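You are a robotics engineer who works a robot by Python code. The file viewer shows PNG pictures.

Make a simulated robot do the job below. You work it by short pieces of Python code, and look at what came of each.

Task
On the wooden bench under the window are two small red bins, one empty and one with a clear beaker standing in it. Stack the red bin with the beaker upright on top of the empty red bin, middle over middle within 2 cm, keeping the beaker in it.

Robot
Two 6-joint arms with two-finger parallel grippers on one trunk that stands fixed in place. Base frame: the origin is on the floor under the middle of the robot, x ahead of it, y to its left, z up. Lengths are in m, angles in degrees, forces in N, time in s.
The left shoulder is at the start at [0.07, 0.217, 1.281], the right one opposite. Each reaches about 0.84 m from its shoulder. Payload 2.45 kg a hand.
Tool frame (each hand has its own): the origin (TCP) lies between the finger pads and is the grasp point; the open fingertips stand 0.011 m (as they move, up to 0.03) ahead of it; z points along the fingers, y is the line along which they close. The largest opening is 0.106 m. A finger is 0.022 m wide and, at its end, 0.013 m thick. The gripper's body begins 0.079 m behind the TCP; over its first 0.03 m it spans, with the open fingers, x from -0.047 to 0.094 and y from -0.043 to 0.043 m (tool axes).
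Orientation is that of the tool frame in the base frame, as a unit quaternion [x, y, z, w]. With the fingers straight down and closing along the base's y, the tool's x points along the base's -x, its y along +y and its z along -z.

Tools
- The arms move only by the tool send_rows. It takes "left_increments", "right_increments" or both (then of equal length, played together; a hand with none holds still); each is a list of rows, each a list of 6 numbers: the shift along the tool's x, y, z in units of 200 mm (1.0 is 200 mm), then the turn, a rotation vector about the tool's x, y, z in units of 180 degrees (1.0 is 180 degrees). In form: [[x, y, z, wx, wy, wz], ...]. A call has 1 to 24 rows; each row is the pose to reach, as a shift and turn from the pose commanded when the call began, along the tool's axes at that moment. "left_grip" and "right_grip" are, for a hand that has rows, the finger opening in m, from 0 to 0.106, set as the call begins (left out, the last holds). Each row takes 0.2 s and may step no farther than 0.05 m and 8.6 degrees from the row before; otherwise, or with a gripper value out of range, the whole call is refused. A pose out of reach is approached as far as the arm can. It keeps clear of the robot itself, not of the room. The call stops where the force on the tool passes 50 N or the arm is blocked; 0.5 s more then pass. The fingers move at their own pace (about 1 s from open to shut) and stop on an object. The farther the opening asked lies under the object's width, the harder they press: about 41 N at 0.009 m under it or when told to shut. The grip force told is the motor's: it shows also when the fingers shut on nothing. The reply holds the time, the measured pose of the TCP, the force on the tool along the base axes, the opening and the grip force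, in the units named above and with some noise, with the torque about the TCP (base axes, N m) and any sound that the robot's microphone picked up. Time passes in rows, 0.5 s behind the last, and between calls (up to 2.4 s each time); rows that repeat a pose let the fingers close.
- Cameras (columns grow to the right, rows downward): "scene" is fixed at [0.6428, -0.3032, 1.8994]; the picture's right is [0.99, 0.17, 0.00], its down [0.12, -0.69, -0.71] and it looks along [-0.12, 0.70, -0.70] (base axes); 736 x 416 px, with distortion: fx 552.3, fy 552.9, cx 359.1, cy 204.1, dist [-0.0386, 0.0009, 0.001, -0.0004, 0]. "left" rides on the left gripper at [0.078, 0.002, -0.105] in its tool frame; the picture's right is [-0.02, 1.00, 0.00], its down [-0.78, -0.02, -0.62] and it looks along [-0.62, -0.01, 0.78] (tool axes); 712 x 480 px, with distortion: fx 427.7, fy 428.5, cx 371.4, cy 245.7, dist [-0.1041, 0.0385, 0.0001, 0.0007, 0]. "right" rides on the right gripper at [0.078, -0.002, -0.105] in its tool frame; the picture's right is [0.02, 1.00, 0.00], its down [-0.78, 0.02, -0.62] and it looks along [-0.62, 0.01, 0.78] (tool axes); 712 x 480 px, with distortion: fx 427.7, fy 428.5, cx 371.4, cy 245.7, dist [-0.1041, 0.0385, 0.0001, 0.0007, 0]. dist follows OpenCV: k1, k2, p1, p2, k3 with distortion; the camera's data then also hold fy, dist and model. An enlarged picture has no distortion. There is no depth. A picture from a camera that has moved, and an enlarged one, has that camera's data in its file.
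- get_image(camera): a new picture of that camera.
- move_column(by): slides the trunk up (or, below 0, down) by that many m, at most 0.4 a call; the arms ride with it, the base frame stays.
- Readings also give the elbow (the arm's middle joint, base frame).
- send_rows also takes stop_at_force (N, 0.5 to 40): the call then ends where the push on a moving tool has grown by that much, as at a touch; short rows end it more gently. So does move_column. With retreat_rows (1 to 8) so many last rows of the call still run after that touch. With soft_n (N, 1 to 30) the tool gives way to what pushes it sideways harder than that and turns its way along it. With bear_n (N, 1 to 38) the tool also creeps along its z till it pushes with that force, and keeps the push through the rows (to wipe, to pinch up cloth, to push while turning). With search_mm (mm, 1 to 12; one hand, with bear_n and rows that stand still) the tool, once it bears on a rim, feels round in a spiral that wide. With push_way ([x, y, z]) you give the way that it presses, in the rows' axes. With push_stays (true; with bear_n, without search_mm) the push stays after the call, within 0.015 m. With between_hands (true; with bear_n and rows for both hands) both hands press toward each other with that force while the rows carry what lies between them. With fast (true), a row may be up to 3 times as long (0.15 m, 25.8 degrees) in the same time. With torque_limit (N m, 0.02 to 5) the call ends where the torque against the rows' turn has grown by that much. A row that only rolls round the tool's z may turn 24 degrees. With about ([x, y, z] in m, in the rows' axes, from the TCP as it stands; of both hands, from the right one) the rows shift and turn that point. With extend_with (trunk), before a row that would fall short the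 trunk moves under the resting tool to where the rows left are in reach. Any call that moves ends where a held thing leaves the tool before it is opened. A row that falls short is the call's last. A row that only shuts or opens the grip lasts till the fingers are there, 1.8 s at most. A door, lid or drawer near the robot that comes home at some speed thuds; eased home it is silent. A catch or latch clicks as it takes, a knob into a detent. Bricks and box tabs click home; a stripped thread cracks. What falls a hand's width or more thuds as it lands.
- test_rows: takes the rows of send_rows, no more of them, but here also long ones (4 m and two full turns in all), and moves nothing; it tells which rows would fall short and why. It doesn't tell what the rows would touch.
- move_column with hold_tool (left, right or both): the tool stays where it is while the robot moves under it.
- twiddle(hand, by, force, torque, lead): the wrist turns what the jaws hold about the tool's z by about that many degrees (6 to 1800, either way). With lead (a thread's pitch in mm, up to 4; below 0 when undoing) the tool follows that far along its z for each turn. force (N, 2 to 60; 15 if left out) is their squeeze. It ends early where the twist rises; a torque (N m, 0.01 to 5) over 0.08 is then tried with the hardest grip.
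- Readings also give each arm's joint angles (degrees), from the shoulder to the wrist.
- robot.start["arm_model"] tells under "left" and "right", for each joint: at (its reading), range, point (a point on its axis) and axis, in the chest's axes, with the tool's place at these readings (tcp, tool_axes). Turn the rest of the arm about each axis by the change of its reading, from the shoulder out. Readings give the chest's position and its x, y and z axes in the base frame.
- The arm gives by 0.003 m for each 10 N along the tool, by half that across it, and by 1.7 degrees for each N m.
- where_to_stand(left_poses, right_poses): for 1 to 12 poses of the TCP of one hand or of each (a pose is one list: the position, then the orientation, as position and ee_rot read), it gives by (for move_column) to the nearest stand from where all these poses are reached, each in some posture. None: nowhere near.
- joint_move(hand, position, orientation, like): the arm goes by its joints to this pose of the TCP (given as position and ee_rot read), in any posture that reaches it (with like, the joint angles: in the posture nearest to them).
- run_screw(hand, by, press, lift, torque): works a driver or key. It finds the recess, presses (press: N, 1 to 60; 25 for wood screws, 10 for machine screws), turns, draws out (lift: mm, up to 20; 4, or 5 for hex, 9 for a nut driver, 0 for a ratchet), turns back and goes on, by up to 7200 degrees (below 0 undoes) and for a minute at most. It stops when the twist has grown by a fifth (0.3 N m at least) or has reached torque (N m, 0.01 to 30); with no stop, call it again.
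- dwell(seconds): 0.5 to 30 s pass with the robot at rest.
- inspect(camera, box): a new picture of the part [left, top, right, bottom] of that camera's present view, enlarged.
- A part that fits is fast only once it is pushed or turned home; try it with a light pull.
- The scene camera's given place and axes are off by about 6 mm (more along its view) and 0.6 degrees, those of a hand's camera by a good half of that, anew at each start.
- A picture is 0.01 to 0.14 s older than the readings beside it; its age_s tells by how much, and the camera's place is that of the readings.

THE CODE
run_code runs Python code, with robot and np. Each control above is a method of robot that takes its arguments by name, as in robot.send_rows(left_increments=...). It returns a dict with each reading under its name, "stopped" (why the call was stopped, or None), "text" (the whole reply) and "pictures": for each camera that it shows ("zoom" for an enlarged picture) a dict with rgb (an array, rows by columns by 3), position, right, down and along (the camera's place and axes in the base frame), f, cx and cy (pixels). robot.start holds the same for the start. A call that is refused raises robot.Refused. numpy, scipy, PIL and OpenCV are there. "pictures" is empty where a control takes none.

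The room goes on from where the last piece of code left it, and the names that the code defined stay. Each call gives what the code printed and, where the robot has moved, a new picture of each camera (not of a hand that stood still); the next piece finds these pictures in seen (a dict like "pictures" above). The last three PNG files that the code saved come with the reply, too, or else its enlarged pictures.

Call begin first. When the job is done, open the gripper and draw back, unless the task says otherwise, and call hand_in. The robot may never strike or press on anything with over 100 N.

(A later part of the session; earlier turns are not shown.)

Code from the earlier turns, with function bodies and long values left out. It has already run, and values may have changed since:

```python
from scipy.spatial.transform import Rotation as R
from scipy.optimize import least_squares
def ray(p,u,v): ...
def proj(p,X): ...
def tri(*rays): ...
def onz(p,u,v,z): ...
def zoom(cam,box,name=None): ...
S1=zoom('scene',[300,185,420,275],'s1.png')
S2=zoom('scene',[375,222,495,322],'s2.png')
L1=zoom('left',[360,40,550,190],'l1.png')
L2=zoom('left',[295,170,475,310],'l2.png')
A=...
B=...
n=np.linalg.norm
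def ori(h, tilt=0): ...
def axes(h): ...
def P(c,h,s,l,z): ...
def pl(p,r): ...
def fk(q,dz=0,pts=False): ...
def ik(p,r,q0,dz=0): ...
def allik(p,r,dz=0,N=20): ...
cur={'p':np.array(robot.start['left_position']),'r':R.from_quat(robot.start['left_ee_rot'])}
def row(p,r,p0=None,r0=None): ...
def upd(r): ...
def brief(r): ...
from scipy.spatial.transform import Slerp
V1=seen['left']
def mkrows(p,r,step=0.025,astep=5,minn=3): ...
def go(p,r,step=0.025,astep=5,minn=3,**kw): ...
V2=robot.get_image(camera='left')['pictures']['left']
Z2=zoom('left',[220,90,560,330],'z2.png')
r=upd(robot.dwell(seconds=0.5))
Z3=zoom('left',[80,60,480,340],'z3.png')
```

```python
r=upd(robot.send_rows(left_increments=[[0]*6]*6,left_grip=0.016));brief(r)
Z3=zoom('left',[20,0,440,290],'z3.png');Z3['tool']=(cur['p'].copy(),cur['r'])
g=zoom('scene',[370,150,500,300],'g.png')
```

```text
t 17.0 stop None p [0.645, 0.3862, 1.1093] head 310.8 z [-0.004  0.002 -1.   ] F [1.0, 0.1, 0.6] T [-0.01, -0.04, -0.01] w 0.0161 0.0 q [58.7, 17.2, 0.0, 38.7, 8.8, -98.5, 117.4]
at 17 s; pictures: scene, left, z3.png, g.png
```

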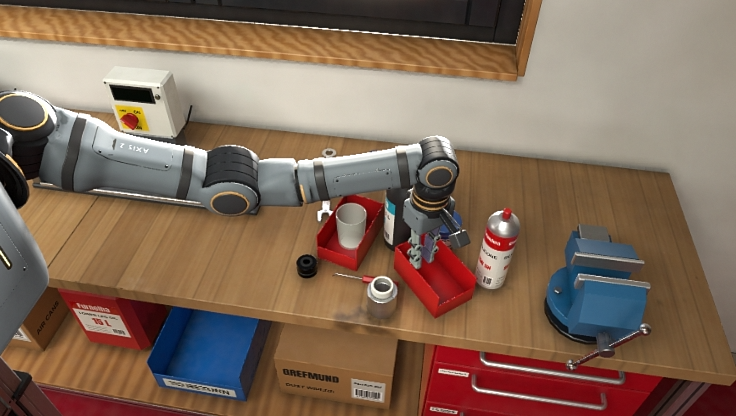

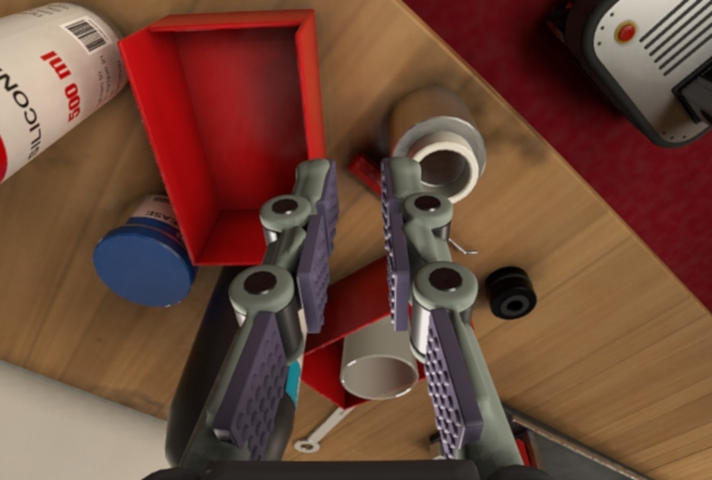

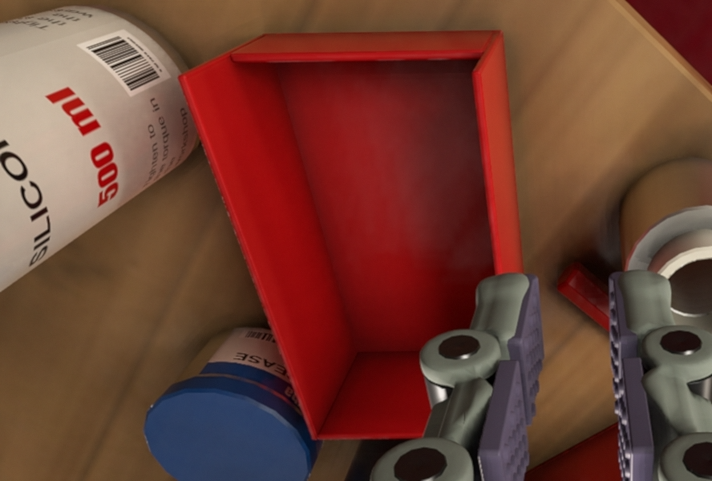

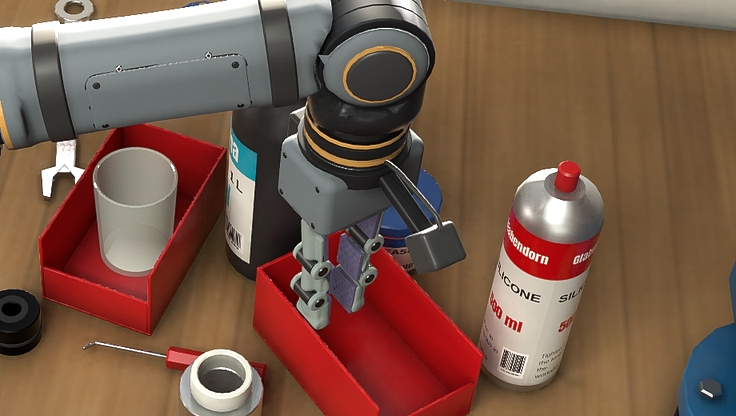

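```python
V3=seen['left']
def corner(k,c,h,L,Wd,H,z0):
    return P(np.array([c[0],c[1],0]),h,(L/2 if k[0]=='B' else -L/2),(Wd/2 if k[1]=='R' else -Wd/2),z0+(H if k[2]=='t' else 0))
def camR(p): return np.stack([p['right'],p['down'],p['along']],1)
def adj(p,e):
    Rm=camR(p);q=dict(p);q['position']=np.array(p['position'])+Rm@e[:3]
    Rn=Rm@R.from_rotvec(e[3:]).as_matrix();q['right'],q['down'],q['along']=Rn.T;return q
obs=[]
for k,(s,l) in A.items(): obs+=[('A',k,S1,'s',s),('A',k,L1,'h',l)]
for k,(s,l) in B.items(): obs+=[('B',k,S2,'s',s),('B',k,L2,'h',l)]
obs+=[('A','FRb',S1,'s',(353,399)),('A','BLb',L1,'h',(540,141)),('B','BRt',S2,'s',(353,34)),('B','FRb',S2,'s',(521,319))]
for k,uv in dict(FRt=(201,125),FLt=(504,119),BRt=(241,455),BLt=(464,450),FRb=(219,41),FLb=(471,36)).items(): obs.append(('A',k,Z2,'h',uv))
for k,uv in dict(FRt=(179,75),FLt=(484,68),BRt=(313,439),FRb=(264,34),FLb=(500,30)).items(): obs.append(('B',k,Z3,'h',uv))
for k,uv in dict(BRt=(311,189),BLt=(417,186)).items(): obs.append(('A',k,V1,'h',uv))
def res(x):
    L,Wd,H,z0=x[:4];out=[]
    for b,k,p,c,uv in obs:
        a=x[4:7] if b=='A' else x[7:10]
        X=corner(k,a[:2],a[2],L,Wd,H,z0);q=adj(p,x[10:16] if c=='h' else x[16:22])
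        d=n(X-q['position']);out+=list((proj(q,X)[0]-uv)*d/q['f']/0.0008)
    out+=list(x[10:13]/0.002)+list(x[13:16]/0.004)+list(x[16:19]/0.005)+list(x[19:22]/0.007)
    return np.array(out)
x0=np.r_[.158,.097,.074,.908,.476,.563,75.4,.675,.4717,130.8,np.zeros(12)]
s=least_squares(res,x0,x_scale='jac');X=s.x;print(X[:10],X[10:16],X[16:],np.sqrt(np.mean(s.fun**2)))
eh,es=X[10:16],X[16:22]
# beaker rim circle
pts=[(Z2,'h',uv) for uv in [(257,340),(449,338),(352,267),(352,412)]]+[(L1,'h',uv) for uv in [(254,305),(444,292),(352,210),(338,388)]]+[(S1,'s',uv) for uv in [(256,135),(398,133),(327,84),(327,185)]]
def rb(y): return [n(onz(adj(p,eh if c=='h' else es),*uv,y[2])[:2]-y[:2])-y[3] for p,c,uv in pts]
sb=least_squares(rb,[.476,.563,1,.035]);print('beaker',sb.x,sb.fun)
# fingers in tool frame
q=adj(V3,eh)
for nm,uv in dict(tipL_in=(335,161),tipL_out=(298,163),tipR_in=(382,159),tipR_out=(419,161),kn1L=(284,207),kn1R=(428,203),kn1Lout=(260,210),kn2L=(259,283),kn2R=(445,279),kn2Lout=(229,286),pad2Lend=(321,333),pad2Rend=(396,330)).items():
    o,d=ray(q,*uv);o=cur['r'].inv().apply(o-cur['p']);d=cur['r'].inv().apply(d);print(nm,o+d*(0.011-o[0])/d[0])
```

```text
[  0.159    0.0983   0.0731   0.9023   0.4783   0.5687  75.9035   0.6784
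   0.4759 130.6921] [ 0.002  -0.0006 -0.0018 -0.0025  0.0051 -0.0023] [ 0.0012  0.0026  0.0067 -0.0003  0.0004 -0.0063] 0.6425303188793022
beaker [0.4785 0.5683 0.9942 0.0349] [ 0.0003 -0.0003 -0.0001 -0.0001  0.      0.0002 -0.0001 -0.0001  0.0003
 -0.0001  0.     -0.    ]
tipL_in [ 0.011  -0.0111  0.0329]
tipL_out [ 0.011  -0.0243  0.0319]
tipR_in [0.011  0.0057 0.0338]
tipR_out [0.011  0.0188 0.0319]
kn1L [ 0.011  -0.0248  0.0036]
kn1R [0.011  0.019  0.0046]
kn1Lout [ 0.011  -0.0319  0.0022]
kn2L [ 0.011  -0.0257 -0.0296]
kn2R [ 0.011   0.0195 -0.029 ]
kn2Lout [ 0.011  -0.0329 -0.0306]
pad2Lend [ 0.011  -0.0092 -0.0453]
pad2Rend [ 0.011   0.0068 -0.0447]
at 17 s; pictures: none, as the robot has not moved
```

```python
tool3=(cur['p'].copy(),cur['r'])
def fsym(e):
    q=adj(V3,e);out=[]
    for a,b in (((335,161),(382,159)),((284,207),(428,203)),((259,283),(445,279)),((321,333),(396,330))):
        ys=[]
        for uv in (a,b):
            o,d=ray(q,*uv);o=tool3[1].inv().apply(o-tool3[0]);d=tool3[1].inv().apply(d);ys.append((o+d*(0.011-o[0])/d[0])[1])
        out.append(np.mean(ys)/0.0005)
    return out
s=least_squares(lambda x:np.r_[res(x),fsym(x[10:16])],X,x_scale='jac');X=s.x;print(X[:10],X[10:16],X[16:],np.sqrt(np.mean(s.fun**2)),s.fun[-4:])
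eh,es=X[10:16],X[16:22]
Lb,Wb,Hb,z0=X[:4];cA=np.r_[X[4:6],0];hA=X[6];cB=np.r_[X[7:9],0];hB=X[9]
sb=least_squares(rb,[.476,.563,1,.035]);print('beaker',sb.x)
SG=0.051;LG=-(Wb/2-0.00125)
r=go([0.55,0.43,1.10],ori(285))
if r: r=go([0.44,0.52,1.10],ori(hA+180))
if r: r=go(P(cA,hA,SG,LG,1.05),ori(hA+180))
r=upd(robot.dwell(seconds=0.5));brief(r);print(P(cA,hA,SG,LG,1.05))
Z4=zoom('left',[200,40,520,260],'z4.png');Z4['tool']=(cur['p'].copy(),cur['r'])
```

```text
[  0.159    0.0983   0.0732   0.9017   0.4776   0.5687  75.8065   0.6777
   0.4753 130.5768] [ 0.0048 -0.0003 -0.0015 -0.0002  0.     -0.0029] [ 0.0006  0.0028  0.0061 -0.0004  0.0004 -0.0044] 0.7964167261296228 [-1.4188 -1.5464 -1.6731  2.345 ]
beaker [0.4777 0.5685 0.9936 0.0349]
t 19.7 stop None p [0.5516, 0.4284, 1.0993] head 285.0 z [-0.004 -0.002 -1.   ] F [-0.2, 0.4, -0.7] T [0.04, -0.01, 0.0] w 0.0161 0.1 q [34.4, 30.2, 0.0, 72.9, 26.1, -109.3, 96.0]
t 22.6 stop None p [0.4379, 0.5228, 1.1009] head 256.2 z [ 0.002  0.004 -1.   ] F [-0.1, 0.4, 0.2] T [0.0, -0.02, -0.03] w 0.0161 0.0 q [5.3, 64.3, 0.0, 88.4, 64.0, -94.3, 74.8]
t 24.7 stop None p [0.442, 0.6293, 1.0466] head 255.5 z [-0.002 -0.004 -1.   ] F [-0.4, 0.5, -0.9] T [0.01, 0.03, 0.0] w 0.0161 0.0 q [21.8, 54.7, 0.0, 55.7, 49.5, -90.1, 48.3]
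t 25.2 stop None p [0.442, 0.6293, 1.0466] head 255.5 z [-0.    -0.003 -1.   ] F [-0.6, 0.8, -0.2] T [0.0, 0.02, 0.03] w 0.0161 0.0 q [21.7, 54.7, 0.0, 55.8, 49.5, -90.0, 48.3]
[0.4436 0.6299 1.05  ]
at 25 s; pictures: scene, left, z4.png
```

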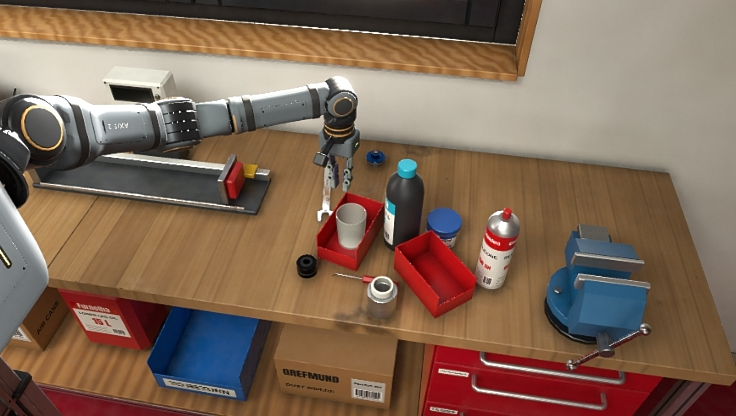

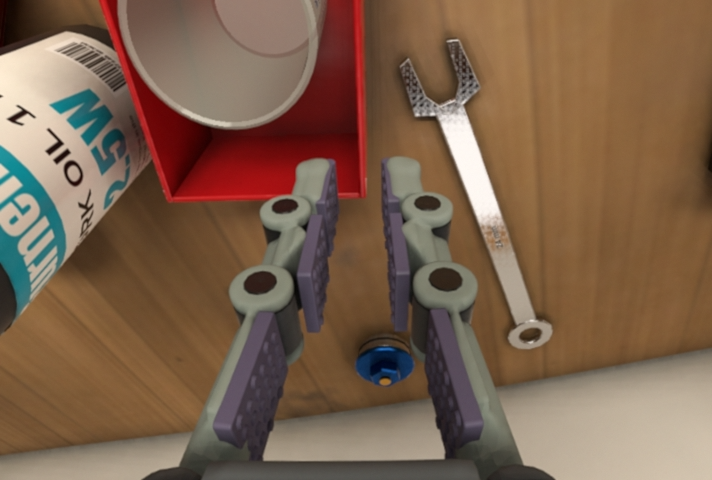

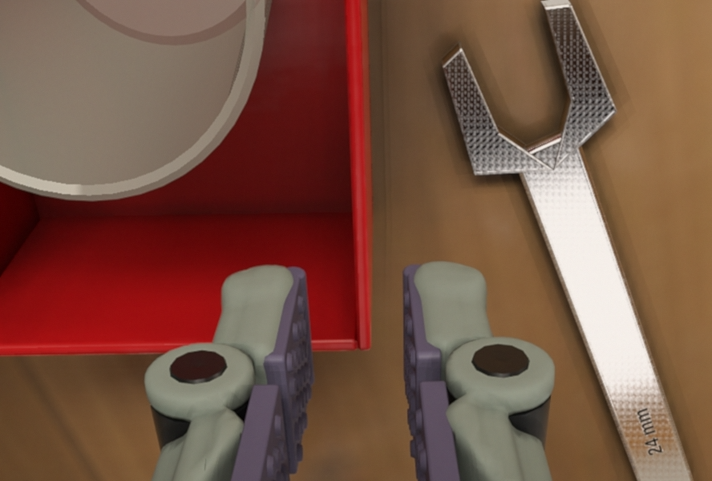

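```python
def totool(p,X): return p['tool'][1].inv().apply(X-p['tool'][0])
q=adj(Z4,eh);zt=z0+Hb
for nm,uv,z in (('BL outer',(371,348),zt),('BL inner',(358,339),zt),('wall outer',(362,0),zt),('wall inner',(346,0),zt),('back outer',(0,355),zt),('beaker',(95,200),.9936),('beaker',(215,150),.9936),('beaker',(268,20),.9936)):
    Xw=onz(q,*uv,z);print(nm,Xw,totool(Z4,Xw))
print(corner('BLt',cA[:2],hA,Lb,Wb,Hb,z0))
r=upd(robot.move_column(by=-0.045,hold_tool='left'));brief(r);print(cur['dz'])
```

```text
BL outer [0.449  0.6585 0.9749] [-0.0303  0.0006  0.0716]
BL inner [0.4512 0.6554 0.9749] [-0.0278 -0.0023  0.0716]
wall outer [0.4306 0.588  0.9749] [0.0426 0.0007 0.0718]
wall inner [0.4334 0.5873 0.9749] [ 0.0426 -0.0022  0.0718]
back outer [0.5321 0.6376 0.9749] [-0.0309 -0.0851  0.0717]
beaker [0.4857 0.6035 0.9936] [ 0.0138 -0.0488  0.0531]
beaker [0.461  0.6008 0.9936] [ 0.0227 -0.0256  0.0531]
beaker [0.4447 0.5832 0.9936] [ 0.0438 -0.0142  0.0531]
[0.4494 0.6578 0.9749]
t 26.6 stop None p [0.4419, 0.6291, 1.0464] head 255.8 z [ 0.001 -0.002 -1.   ] F [0.7, -0.1, 0.1] T [-0.02, -0.01, -0.03] w 0.0161 0.0 q [21.5, 58.5, 0.0, 60.6, 52.9, -94.4, 50.8]
0.1077999999999999
at 27 s; pictures: scene, right
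```

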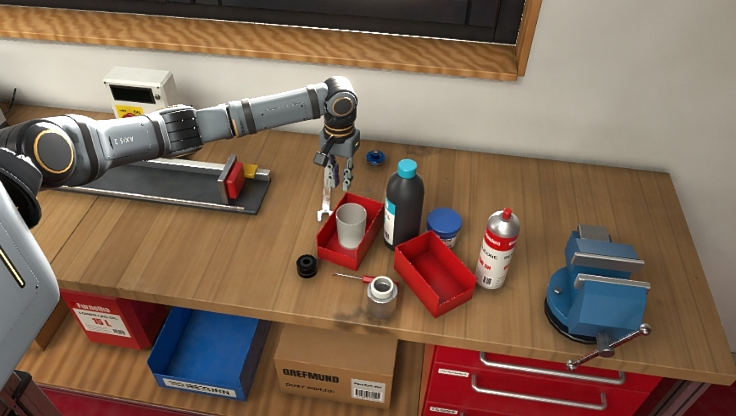

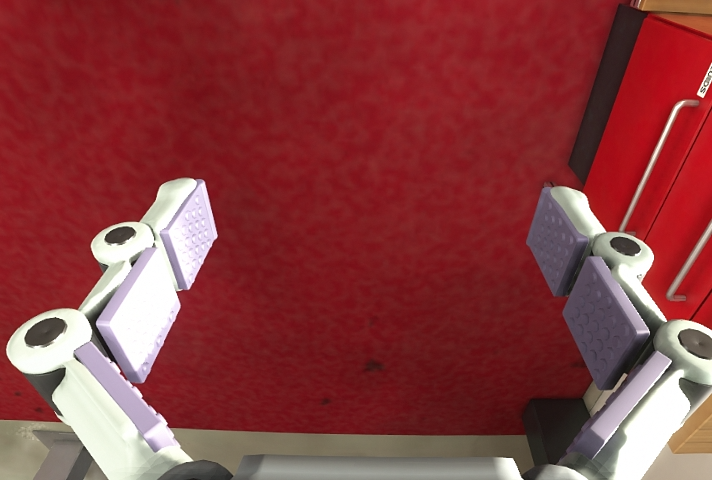

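```python
G=np.array([0.4433,0.6305,0.955])
r=go([G[0],G[1],1.02],ori(hA+180),step=0.012)
r=go(G,ori(hA+180),step=0.008,stop_at_force=4)
r=upd(robot.dwell(seconds=1.5));brief(r);F0=np.array(r['left_ft_force']);T0=np.array(r['left_ft_torque'])
g=zoom('scene',[295,160,425,280],'g.png')
```

```text
t 28.3 stop None p [0.4429, 0.6285, 1.0198] head 255.6 z [ 0.  0. -1.] F [0.4, -0.1, -0.1] T [0.03, 0.0, -0.03] w 0.0161 0.1 q [22.0, 55.7, 0.0, 57.3, 50.3, -91.7, 49.1]
t 31.4 stop None p [0.4456, 0.6323, 0.9547] head 255.6 z [-0.    -0.003 -1.   ] F [0.9, 1.3, 0.6] T [-0.03, 0.02, 0.01] w 0.0161 0.0 q [26.9, 48.9, 0.0, 44.1, 42.8, -83.7, 42.7]
t 32.9 stop None p [0.4456, 0.6322, 0.9547] head 255.6 z [ 0.  0. -1.] F [-0.7, -0.5, -0.4] T [-0.01, -0.02, 0.03] w 0.0161 0.0 q [26.8, 48.9, 0.0, 44.2, 42.8, -83.7, 42.7]
at 33 s; pictures: scene, left, g.png
```

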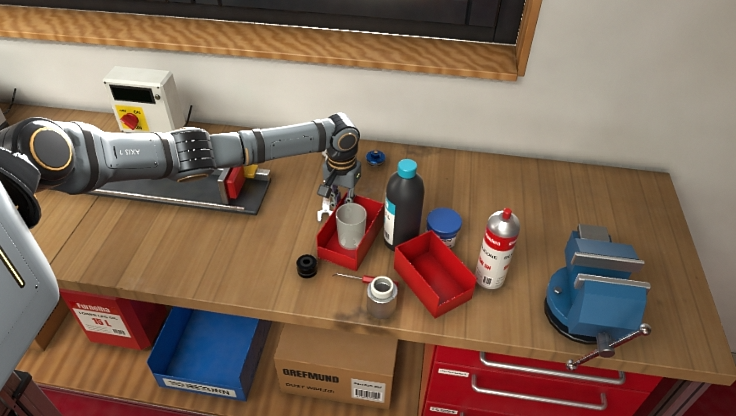

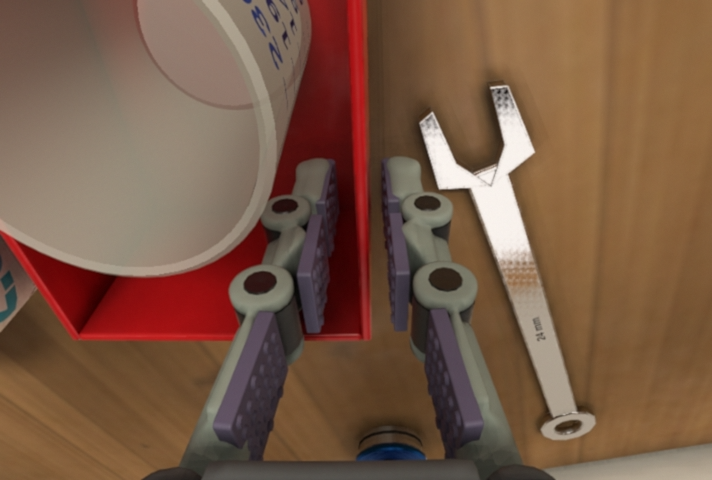

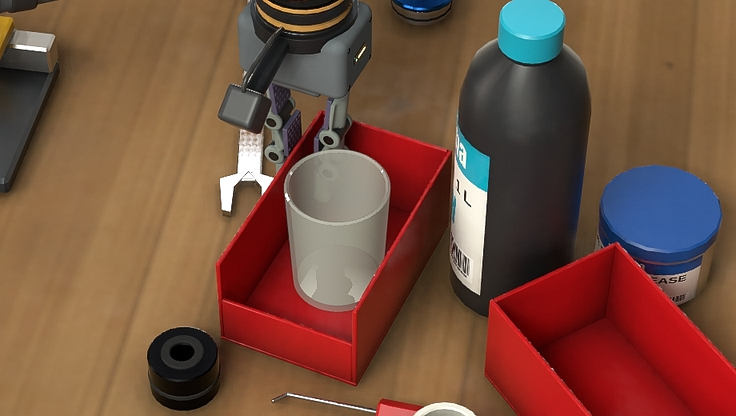

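```python
def rel(d_base=(0,0,0),yaw=0,N=3,hold=0,rv=None,**kw):
    d=cur['r'].inv().apply(np.array(d_base,float))/0.2
    w=cur['r'].inv().apply(np.array([0,0,yaw],float) if rv is None else np.array(rv,float))/180
    rows=[]
    for i in range(1,N+1):
        a=i/N;a=0.5*a+0.5*(3*a*a-2*a**3);rows.append([float(x) for x in np.r_[d*a,w*a]])
    rows+= [rows[-1]]*hold
    r=upd(robot.send_rows(left_increments=rows,**kw));brief(r);return r
rel(cur['r'].apply([0,0.0012,0]),N=2)
r=upd(robot.send_rows(left_increments=[[0]*6]*8,left_grip=0.0));brief(r)
VG=robot.get_image(camera='left')['pictures']['left'];VG['tool']=(cur['p'].copy(),cur['r'])
g=zoom('scene',[295,160,425,280],'g.png')
```

```text
t 33.5 stop None p [0.4452, 0.6321, 0.9554] head 255.8 z [-0.001 -0.006 -1.   ] F [0.1, 0.0, 0.0] T [-0.03, 0.02, 0.03] w 0.0161 0.1 q [26.9, 48.9, 0.0, 43.9, 42.8, -83.6, 42.5]
t 35.6 stop None p [0.4448, 0.6323, 0.9551] head 255.5 z [ 0.002 -0.003 -1.   ] F [-0.4, 0.2, 1.5] T [-0.02, -0.04, 0.01] w 0.0029 37.8 q [27.1, 48.9, 0.0, 43.7, 42.7, -83.7, 42.4]
at 36 s; pictures: scene, left, g.png
```

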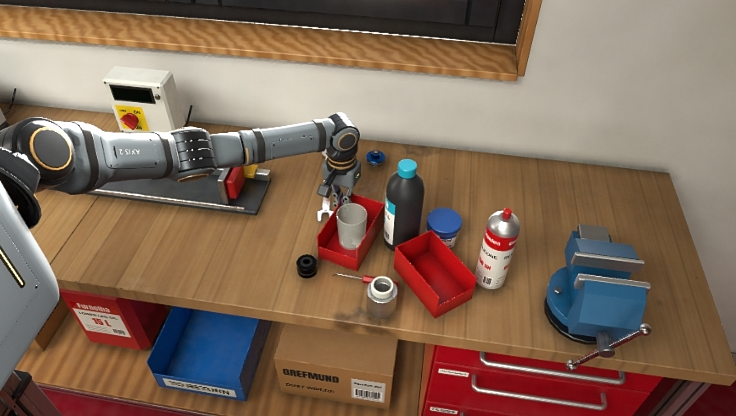

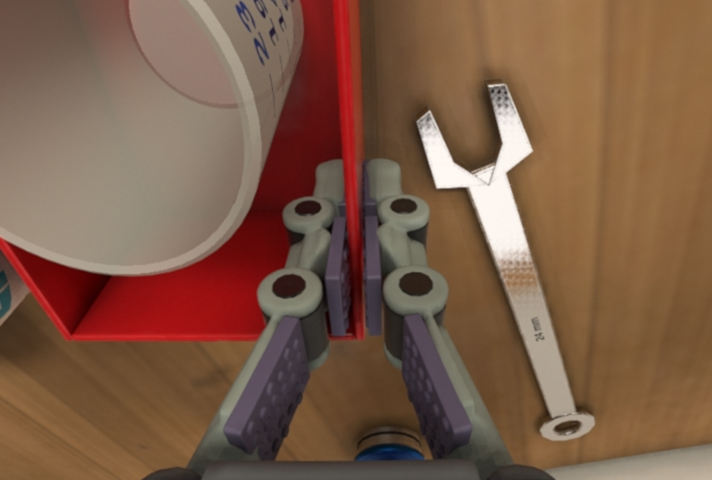

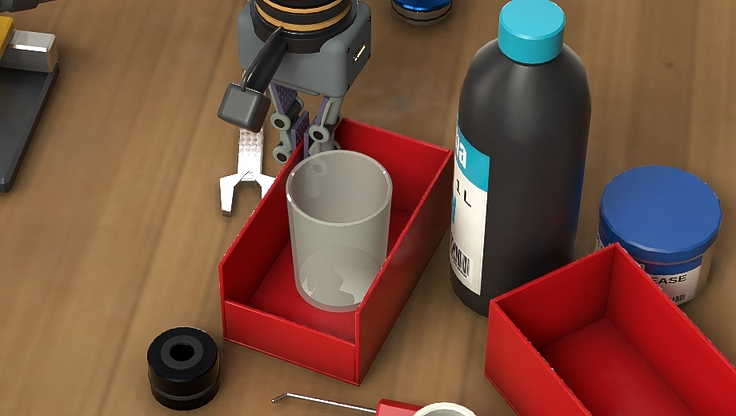

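```python
rel([-0.002,0,0.015],N=8)
r=upd(robot.dwell(seconds=2));brief(r)
VL=robot.get_image(camera='left')['pictures']['left'];VL['tool']=(cur['p'].copy(),cur['r'])
g=zoom('scene',[295,160,425,280],'g.png')
```

```text
t 37.5 stop None p [0.4404, 0.6323, 0.9701] head 255.5 z [-0.002 -0.001 -1.   ] F [-0.8, 0.2, -0.3] T [0.09, 0.01, 0.0] w 0.0029 37.7 q [24.6, 50.8, 0.0, 48.3, 45.0, -85.8, 44.5]
t 39.5 stop None p [0.4405, 0.6323, 0.97] head 255.8 z [-0.002 -0.001 -1.   ] F [0.4, 0.9, -0.9] T [0.06, 0.05, -0.02] w 0.0029 37.6 q [24.6, 50.8, 0.0, 48.2, 45.0, -85.8, 44.5]
at 40 s; pictures: scene, left, g.png
```

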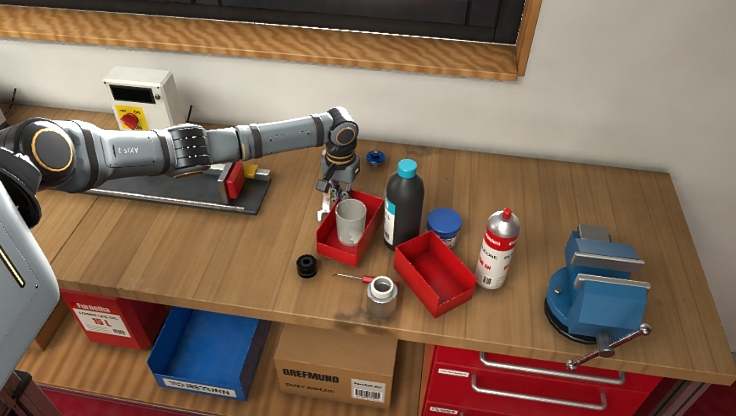

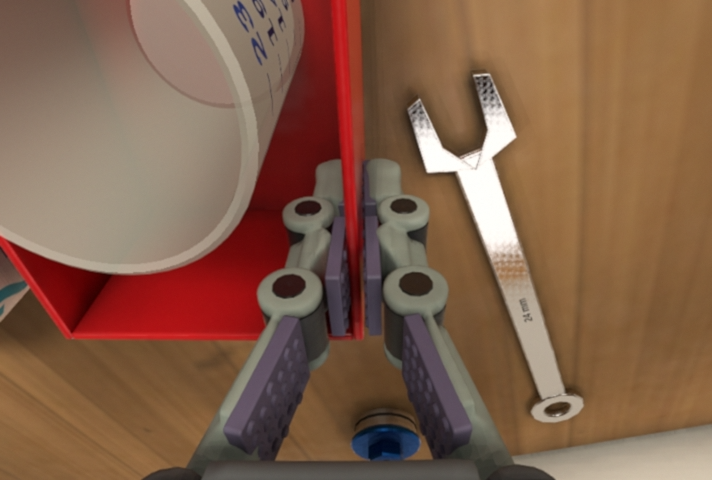

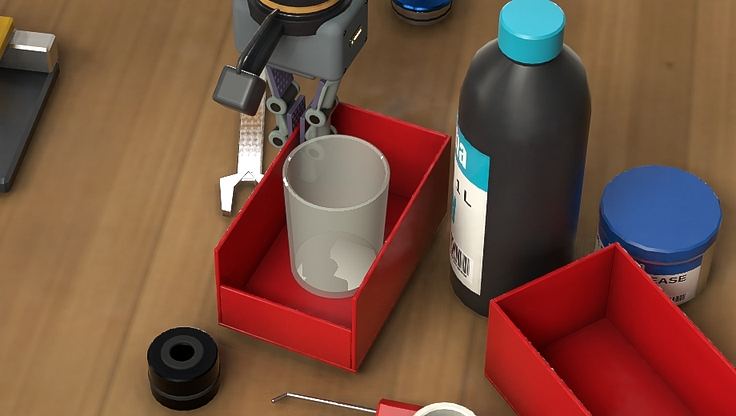

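```python
def cylfit(ob,x0):
    def f(y):
        out=[]
        for p,c,uv in ob:
            o,d=ray(adj(p,eh if c=='h' else es),*uv);d=d[:2]/n(d[:2]);v=y[:2]-o[:2];out.append(abs(v[0]*d[1]-v[1]*d[0])-y[2])
        return out
    s=least_squares(f,x0);print(s.x,s.fun);return s.x
bot=cylfit([(S1,'s',(488,40)),(S1,'s',(478,200)),(S1,'s',(664,40)),(S1,'s',(645,200)),(L2,'h',(490,45)),(L2,'h',(523,240)),(V2,'h',(312,280)),(V2,'h',(300,375)),(V3,'h',(180,385))],[.592,.587,.042])
can=cylfit([(S2,'s',(580,30)),(S2,'s',(545,175)),(S2,'s',(715,60)),(S2,'s',(655,245)),(L2,'h',(319,440)),(L2,'h',(454,440)),(Z3,'h',(30,272)),(Z3,'h',(130,205))],[.802,.505,.033])
# bin pose in tool frame (from the fit: wall centred in the pads)
sT=float((np.array([0.4448,0.6323,0])-cA)@axes(hA)[0]);print('s of grip',sT)
def binc(p,h): b,r_=axes(h);return np.array([p[0],p[1],0])-sT*b+(Wb/2-.0015)*r_
def clear(p,h,cy):
    c=binc(p,h);b,r_=axes(h);v=np.r_[cy[:2],0]-c
    return n([max(abs(v@b)-Lb/2,0),max(abs(v@r_)-Wb/2,0)])-cy[2]
def tcp_for(c,h,z): return P(np.r_[c[:2],0],h,sT,-(Wb/2-.0015),z)
ZC=1.075
path=[(np.array([0.425,0.625,1.0]),hA),(np.array([0.425,0.61,ZC]),hA),(np.array([0.44,0.51,ZC]),100),(np.array([0.53,0.44,ZC]),hB),(tcp_for(cB-0.015*axes(hB)[0],hB,ZC),hB),(tcp_for(cB,hB,1.045),hB)]
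prev=(cur['p'],hA);q=cur['q']
for p,h in path:
    cl=[(clear(prev[0]+a*(p-prev[0]),prev[1]+a*(h-prev[1]),bot),clear(prev[0]+a*(p-prev[0]),prev[1]+a*(h-prev[1]),can)) for a in np.linspace(0,1,11)]
    q,e=ik(p,ori(h+180),q,cur['dz']);print(p,h,np.min(cl,0),q.round(0),round(e,4));prev=(p,h)
```

```text
[0.5939 0.5904 0.0419] [-0.0009 -0.      0.0005  0.0004 -0.0004  0.0007 -0.0003  0.0012 -0.0011]
[0.8041 0.5056 0.0333] [-0.0013 -0.0013  0.0006 -0.0011  0.0007  0.0002  0.0007  0.0015]
s of grip 0.05359454333361457
[0.425 0.625 1.   ] 75.8065441490791 [0.0204 0.2534] [ 16.  57.   0.  60.  54. -89.  51.] 0.0
[0.425 0.61  1.075] 75.8065441490791 [0.0299 0.263 ] [ 12.  67.   0.  71.  64. -95.  59.] 0.0
[0.44  0.51  1.075] 100 [0.0224 0.2277] [  8.  63.   0.  90.  63. -98. 100.] 0.0
[0.53  0.44  1.075] 130.57678912880917 [0.0182 0.1207] [  32.   35.    0.   78.   31. -112.  123.] 0.0
[0.6165 0.4736 1.075 ] 130.57678912880917 [0.0187 0.0332] [ 61.  26.   0.  33.  12. -97. 109.] 0.0
[0.6067 0.485  1.045 ] 130.57678912880917 [0.0205 0.0332] [ 58.  27.   0.  32.  14. -93. 108.] 0.0
at 40 s; pictures: none, as the robot has not moved
```

```python
ZC=1.065
r=go([0.425,0.625,1.0],ori(hA+180),step=0.007)
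if r: r=go([0.42,0.60,ZC],ori(hA+180),step=0.009)
if r: r=go([0.425,0.505,ZC],ori(280),step=0.009,astep=2.5)
g=zoom('scene',[260,140,500,320],'g.png')
```

```text
t 41.3 stop None p [0.4261, 0.6254, 1.0013] head 255.8 z [-0.    -0.003 -1.   ] F [-0.4, 0.2, -1.7] T [0.07, 0.05, 0.03] w 0.0029 37.6 q [14.8, 57.8, 0.0, 60.8, 55.0, -88.3, 51.3]
t 43.7 stop None p [0.4215, 0.6007, 1.0629] head 255.8 z [ 0.004  0.001 -1.   ] F [0.0, 1.0, -1.3] T [0.06, 0.02, 0.01] w 0.0029 38.0 q [4.5, 70.3, 0.0, 75.9, 69.7, -89.2, 62.4]
t 47.0 stop None p [0.426, 0.5032, 1.0644] head 280.1 z [-0.006  0.002 -1.   ] F [-0.6, -1.0, -2.4] T [0.06, 0.07, 0.02] w 0.0029 38.6 q [-0.4, 69.8, 0.0, 94.3, 69.7, -91.2, 104.0]
at 47 s; pictures: scene, left, g.png
```

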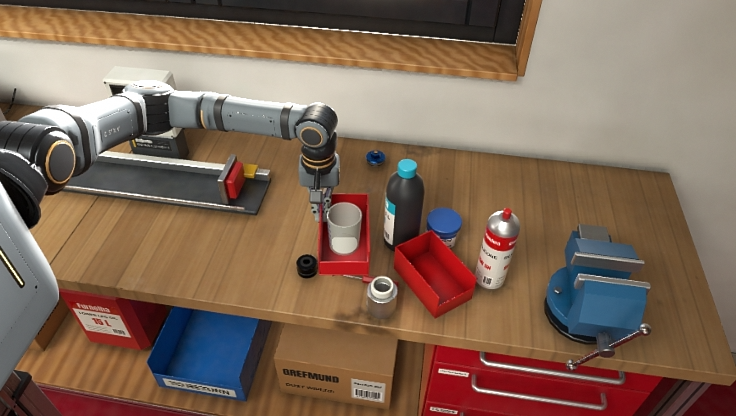

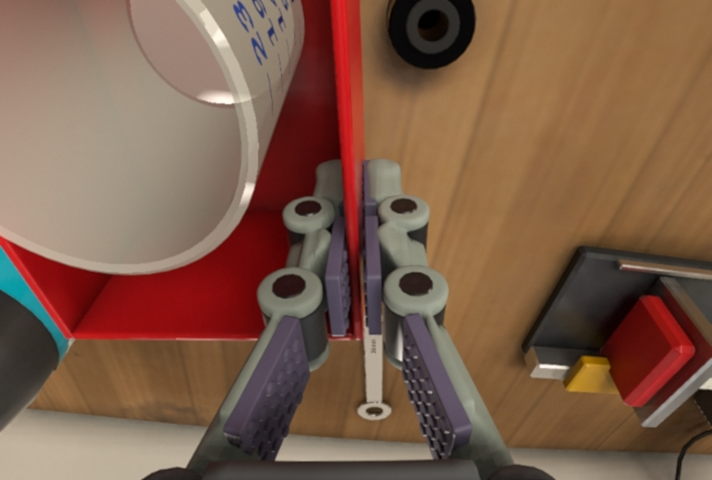

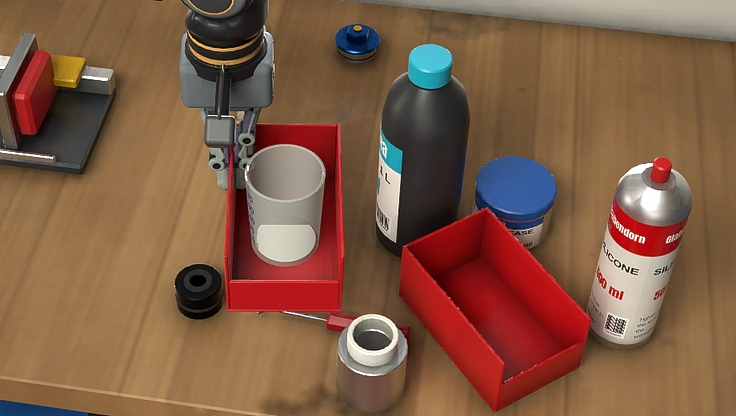

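```python
print(cur['dz'])
r=go([0.52,0.425,ZC],ori(hB+180),step=0.009,astep=2.5)
if r: r=go(tcp_for(cB-0.010*axes(hB)[0],hB,ZC),ori(hB+180),step=0.008)
print(cur['dz'])
g=zoom('scene',[350,150,520,325],'g.png')
```

```text
0.1077999999999999
t 51.0 stop None p [0.5166, 0.4241, 1.0661] head 310.6 z [ 0.004  0.    -1.   ] F [0.6, -0.1, -1.1] T [0.05, 0.11, 0.0] w 0.0029 38.5 q [26.5, 35.2, 0.0, 84.5, 33.7, -111.5, 127.2]
t 55.4 stop None p [0.6151, 0.4794, 1.0666] head 310.6 z [ 0. -0. -1.] F [-0.1, -0.5, -1.7] T [0.03, 0.1, 0.03] w 0.0029 38.2 q [58.3, 26.9, 0.0, 35.7, 13.9, -96.4, 108.9]
0.10870000000000002
at 55 s; pictures: scene, left, g.png
```

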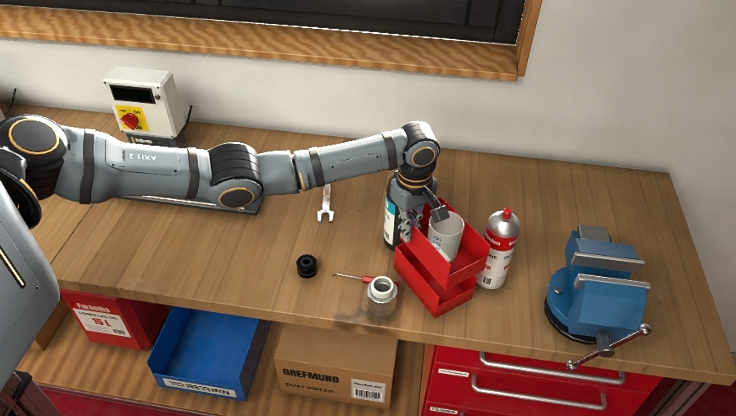

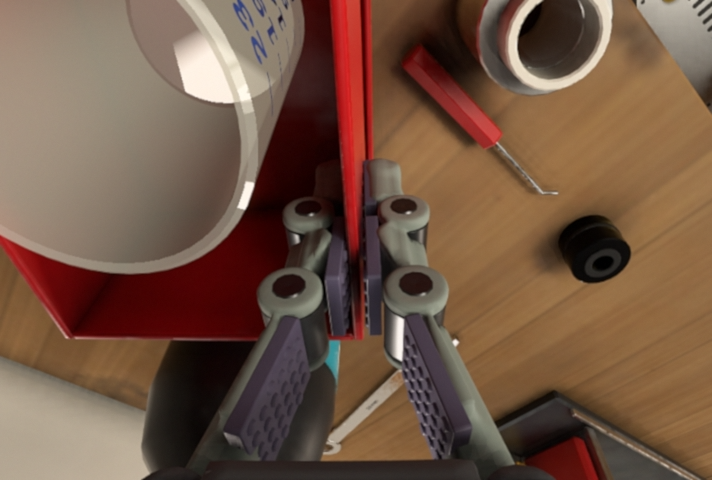

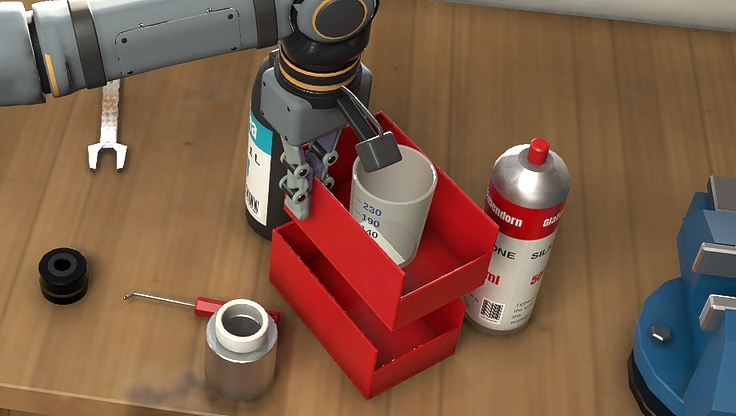

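```python
r=go(tcp_for(cB,hB,1.037),ori(hB+180),step=0.005)
r=upd(robot.dwell(seconds=0.8));brief(r);print(tcp_for(cB,hB,1.037))
S5=zoom('scene',[385,222,505,322],'s5.png')
Z5=zoom('left',[280,0,440,170],'z5.png');Z5['tool']=(cur['p'].copy(),cur['r'])
```

```text
t 57.9 stop None p [0.6063, 0.484, 1.0345] head 310.6 z [ 0. -0. -1.] F [-0.5, 0.3, -1.4] T [0.0, 0.11, 0.01] w 0.0029 38.0 q [55.0, 27.4, 0.0, 35.4, 15.3, -93.2, 108.5]
t 58.7 stop None p [0.6063, 0.4841, 1.0345] head 310.6 z [ 0. -0. -1.] F [-0.1, -0.4, -1.7] T [0.02, 0.12, 0.01] w 0.0029 38.3 q [55.0, 27.4, 0.0, 35.4, 15.3, -93.2, 108.5]
[0.6067 0.485  1.037 ]
at 59 s; pictures: scene, left, s5.png, z5.png
```

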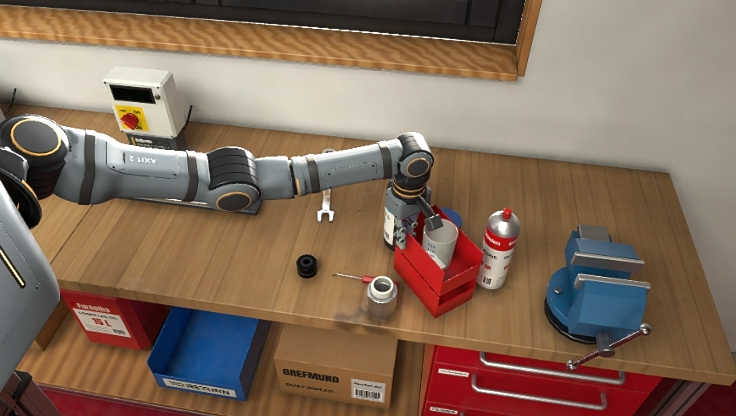

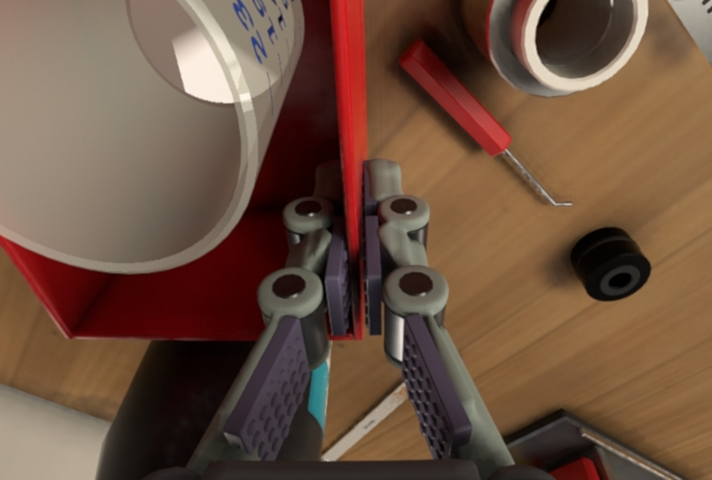

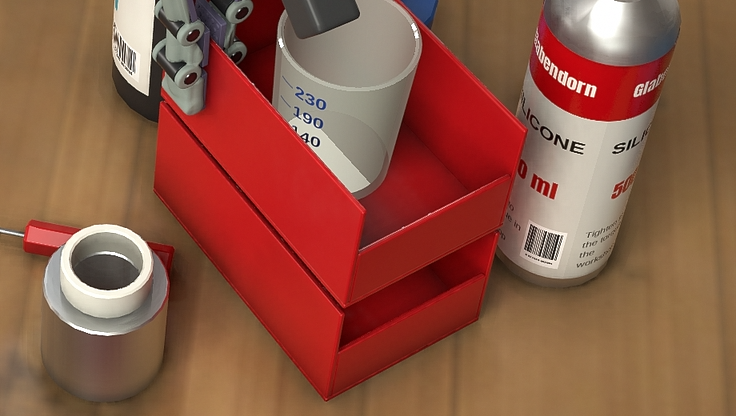

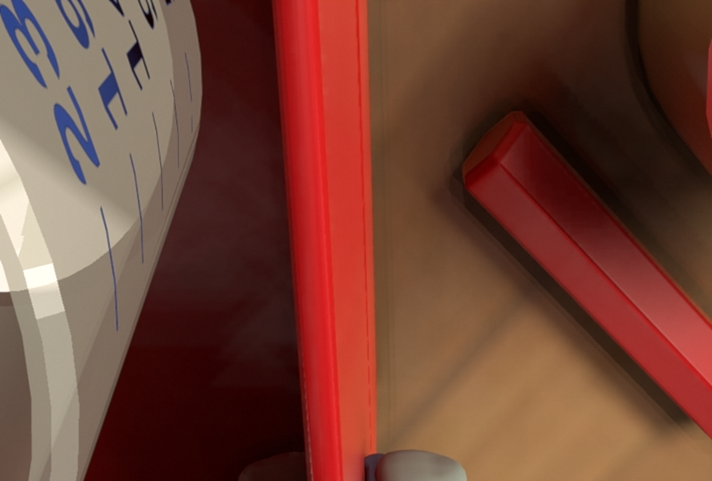

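```python
bB,rB=axes(hB)
def inB(Xw): v=Xw-cB;return np.array([v@bB,v@rB,Xw[2]])
gap=cur['p'][2]-0.9551-Hb;print('gap',gap)
qs=adj(S5,es)
for nm,uv,z in (('A FLb',(345,308),zt+gap),('B FLt',(344,314),zt),('A BLb',(161,94),zt+gap),('B BLt',(161,103),zt),('A FRb',(501,229),zt+gap),('B FRt',(499,233),zt),('A FLt',(364,207),zt+gap+Hb),('A FRt',(528,131),zt+gap+Hb),('B FLb',(327,400),z0),('B FRb',(479,319),z0),('B BLb',(154,189),z0)):
    print(nm,inB(onz(qs,*uv,z)))
qh=adj(Z5,eh)
for nm,uv,z in (('A top',(318,0),zt+gap+Hb),('A top',(342,470),zt+gap+Hb),('A bot',(358,0),zt+gap),('A bot',(369,440),zt+gap),('B bot',(367,0),z0),('B bot',(376,440),z0)):
    print(nm,inB(onz(qh,*uv,z)))
print(Lb/2,Wb/2)
a=zoom('scene',[410,275,490,320],'s6.png')
```

```text
gap 0.006170130437207377
A FLb [-0.0808 -0.0488  0.9811]
B FLt [-0.0801 -0.0481  0.9749]
A BLb [ 0.0803 -0.0495  0.9811]
B BLt [ 0.0793 -0.0497  0.9749]
A FRb [-0.0817  0.0477  0.9811]
B FRt [-0.0799  0.0491  0.9749]
A FLt [-0.0781 -0.0454  1.0543]
A FRt [-0.0811  0.0504  1.0543]
B FLb [-0.08   -0.0492  0.9017]
B FRb [-0.0801  0.0498  0.9017]
B BLb [ 0.0802 -0.0494  0.9017]
A top [-0.0143 -0.0509  1.0543]
A top [ 0.02   -0.0511  1.0543]
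A bot [-0.0044 -0.0515  0.9811]
A bot [ 0.0536 -0.0512  0.9811]
B bot [ 0.0063 -0.0509  0.9017]
B bot [ 0.093  -0.0505  0.9017]
0.07949159388785908 0.049143881394769176
at 59 s; pictures: s6.png
```

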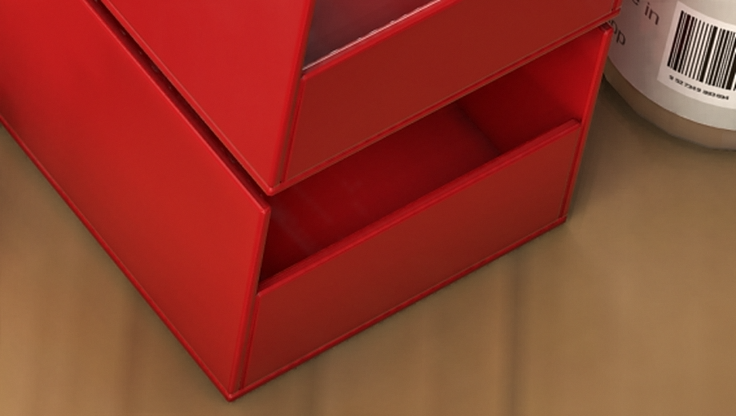

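```python
r=rel(np.array([0,0,-0.003])+0.0004*rB,N=5,hold=1)
r=rel([0,0,-0.005],N=14,stop_at_force=2.0)
print(r['text'][:200])
r=upd(robot.dwell(seconds=2));brief(r)
S7=zoom('scene',[385,222,505,322],'s7.png')
Z7=zoom('left',[280,0,440,170],'z7.png');Z7['tool']=(cur['p'].copy(),cur['r'])
```

```text
t 60.0 stop None p [0.6076, 0.4855, 1.0342] head 310.6 z [ 0. -0. -1.] F [0.4, 0.3, -0.7] T [-0.01, 0.11, 0.0] w 0.0029 38.4 q [55.6, 27.3, 0.0, 34.2, 15.1, -92.5, 108.3]
t 63.0 stop stopped in row 13 (left hand): the force on the tool changed by as much as was asked; the commanded pose now lies on the row's line, as far along as the tool got p [0.6062, 0.4868, 1.0299] head 310.5 z [ 0.002 -0.001 -1.   ] F [0.0, -0.8, -0.9] T [-0.03, -0.04, -0.05] w 0.0029 37.4 q [55.3, 27.4, 0.0, 33.9, 15.3, -91.8, 108.1]
clock: 63.0
left_position: [0.6062, 0.4868, 1.0299]
left_ee_rot: [0.908, -0.419, 0.001, 0.0]
left_ft_force: [0.0, -0.8, -0.9]
left_ft_torque: [-0.03, -0.04, -0.05]
left_gripper_width: 0.0029
left_fing
t 65.0 stop None p [0.6058, 0.4867, 1.03] head 310.6 z [ 0.002 -0.001 -1.   ] F [0.2, -0.6, -1.9] T [-0.01, -0.05, 0.0] w 0.0029 38.0 q [55.1, 27.4, 0.0, 34.3, 15.4, -92.0, 108.2]
at 65 s; pictures: scene, left, s7.png, z7.png
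```

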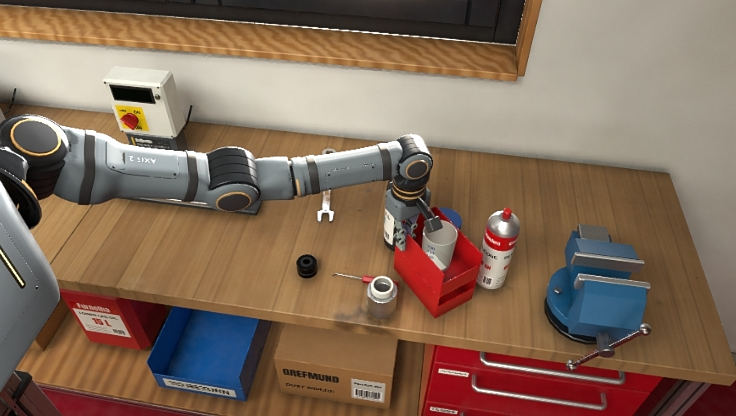

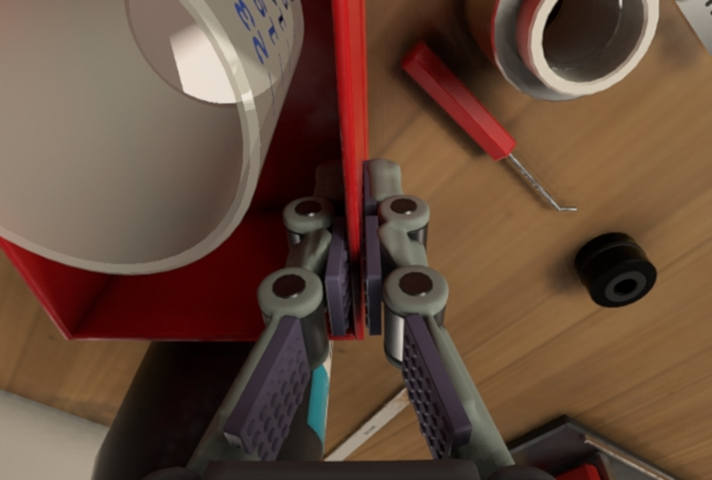

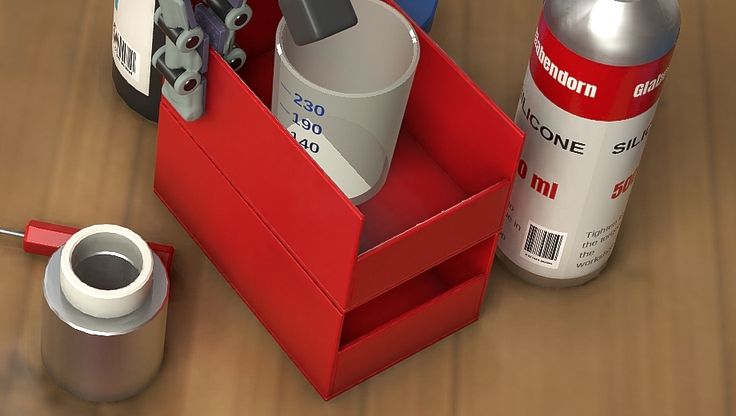

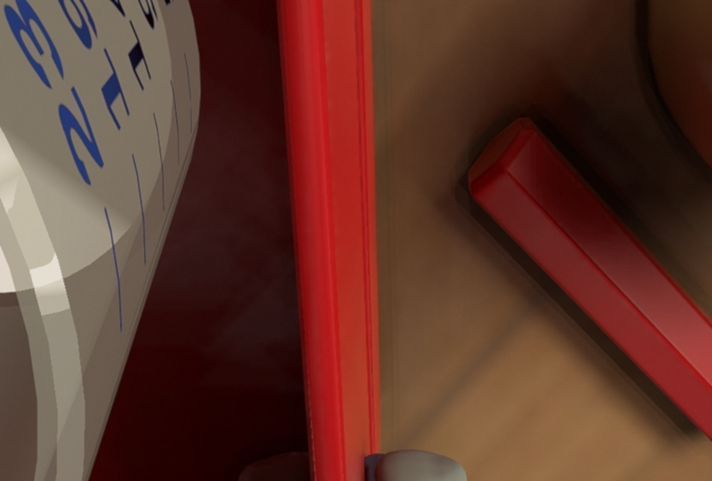

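```python
r=rel([0,0,-0.0012],N=6,hold=1,stop_at_force=3.0)
r=upd(robot.dwell(seconds=2));brief(r)
a=zoom('scene',[410,275,490,320],'s6.png')
Z8=zoom('left',[280,0,440,170],'z8.png');Z8['tool']=(cur['p'].copy(),cur['r'])
```

```text
t 66.5 stop stopped in row 5 (left hand): the force on the tool changed by as much as was asked; the commanded pose now lies on the row's line, as far along as the tool got p [0.6064, 0.4868, 1.0298] head 310.5 z [ 0.002 -0.001 -1.   ] F [0.0, 0.7, -0.8] T [-0.04, -0.02, 0.01] w 0.0029 37.8 q [55.3, 27.4, 0.0, 33.9, 15.4, -91.8, 108.1]
t 68.5 stop None p [0.606, 0.4843, 1.0295] head 310.6 z [ 0.006 -0.001 -1.   ] F [-0.1, 0.9, 0.6] T [-0.09, -0.08, 0.04] w 0.0029 38.0 q [55.0, 27.4, 0.0, 34.4, 15.5, -92.0, 108.3]
at 68 s; pictures: scene, s6.png, z8.png
```

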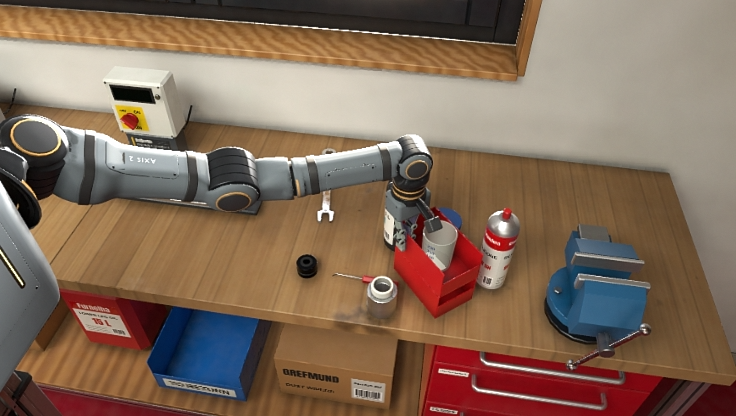

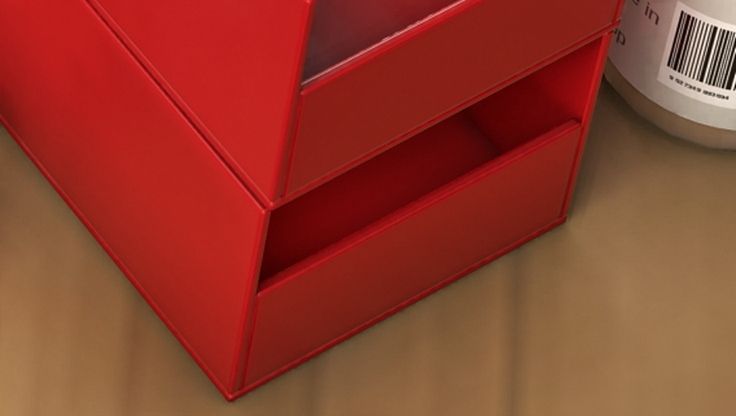

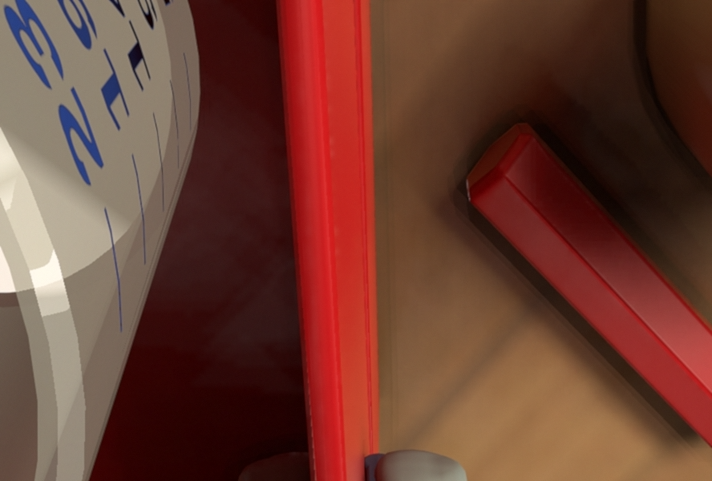

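```python
r=upd(robot.send_rows(left_increments=[[0]*6]*6,left_grip=0.009));brief(r)
r=upd(robot.send_rows(left_increments=[[0]*6]*6,left_grip=0.016));brief(r)
S9=zoom('scene',[385,205,505,322],'s9.png')
```

```text
t 69.8 stop None p [0.6056, 0.4844, 1.0292] head 310.6 z [ 0.004 -0.002 -1.   ] F [-0.5, -0.6, -0.6] T [-0.03, 0.03, -0.02] w 0.0097 0.1 q [55.0, 27.4, 0.0, 34.3, 15.6, -92.0, 108.3]
t 71.5 stop None p [0.6058, 0.4847, 1.0294] head 310.6 z [ 0.002 -0.001 -1.   ] F [-0.1, 0.0, 0.3] T [0.0, -0.02, 0.01] w 0.016 0.1 q [55.4, 27.4, 0.0, 33.7, 15.4, -91.9, 108.1]
at 71 s; pictures: scene, left, s9.png
```

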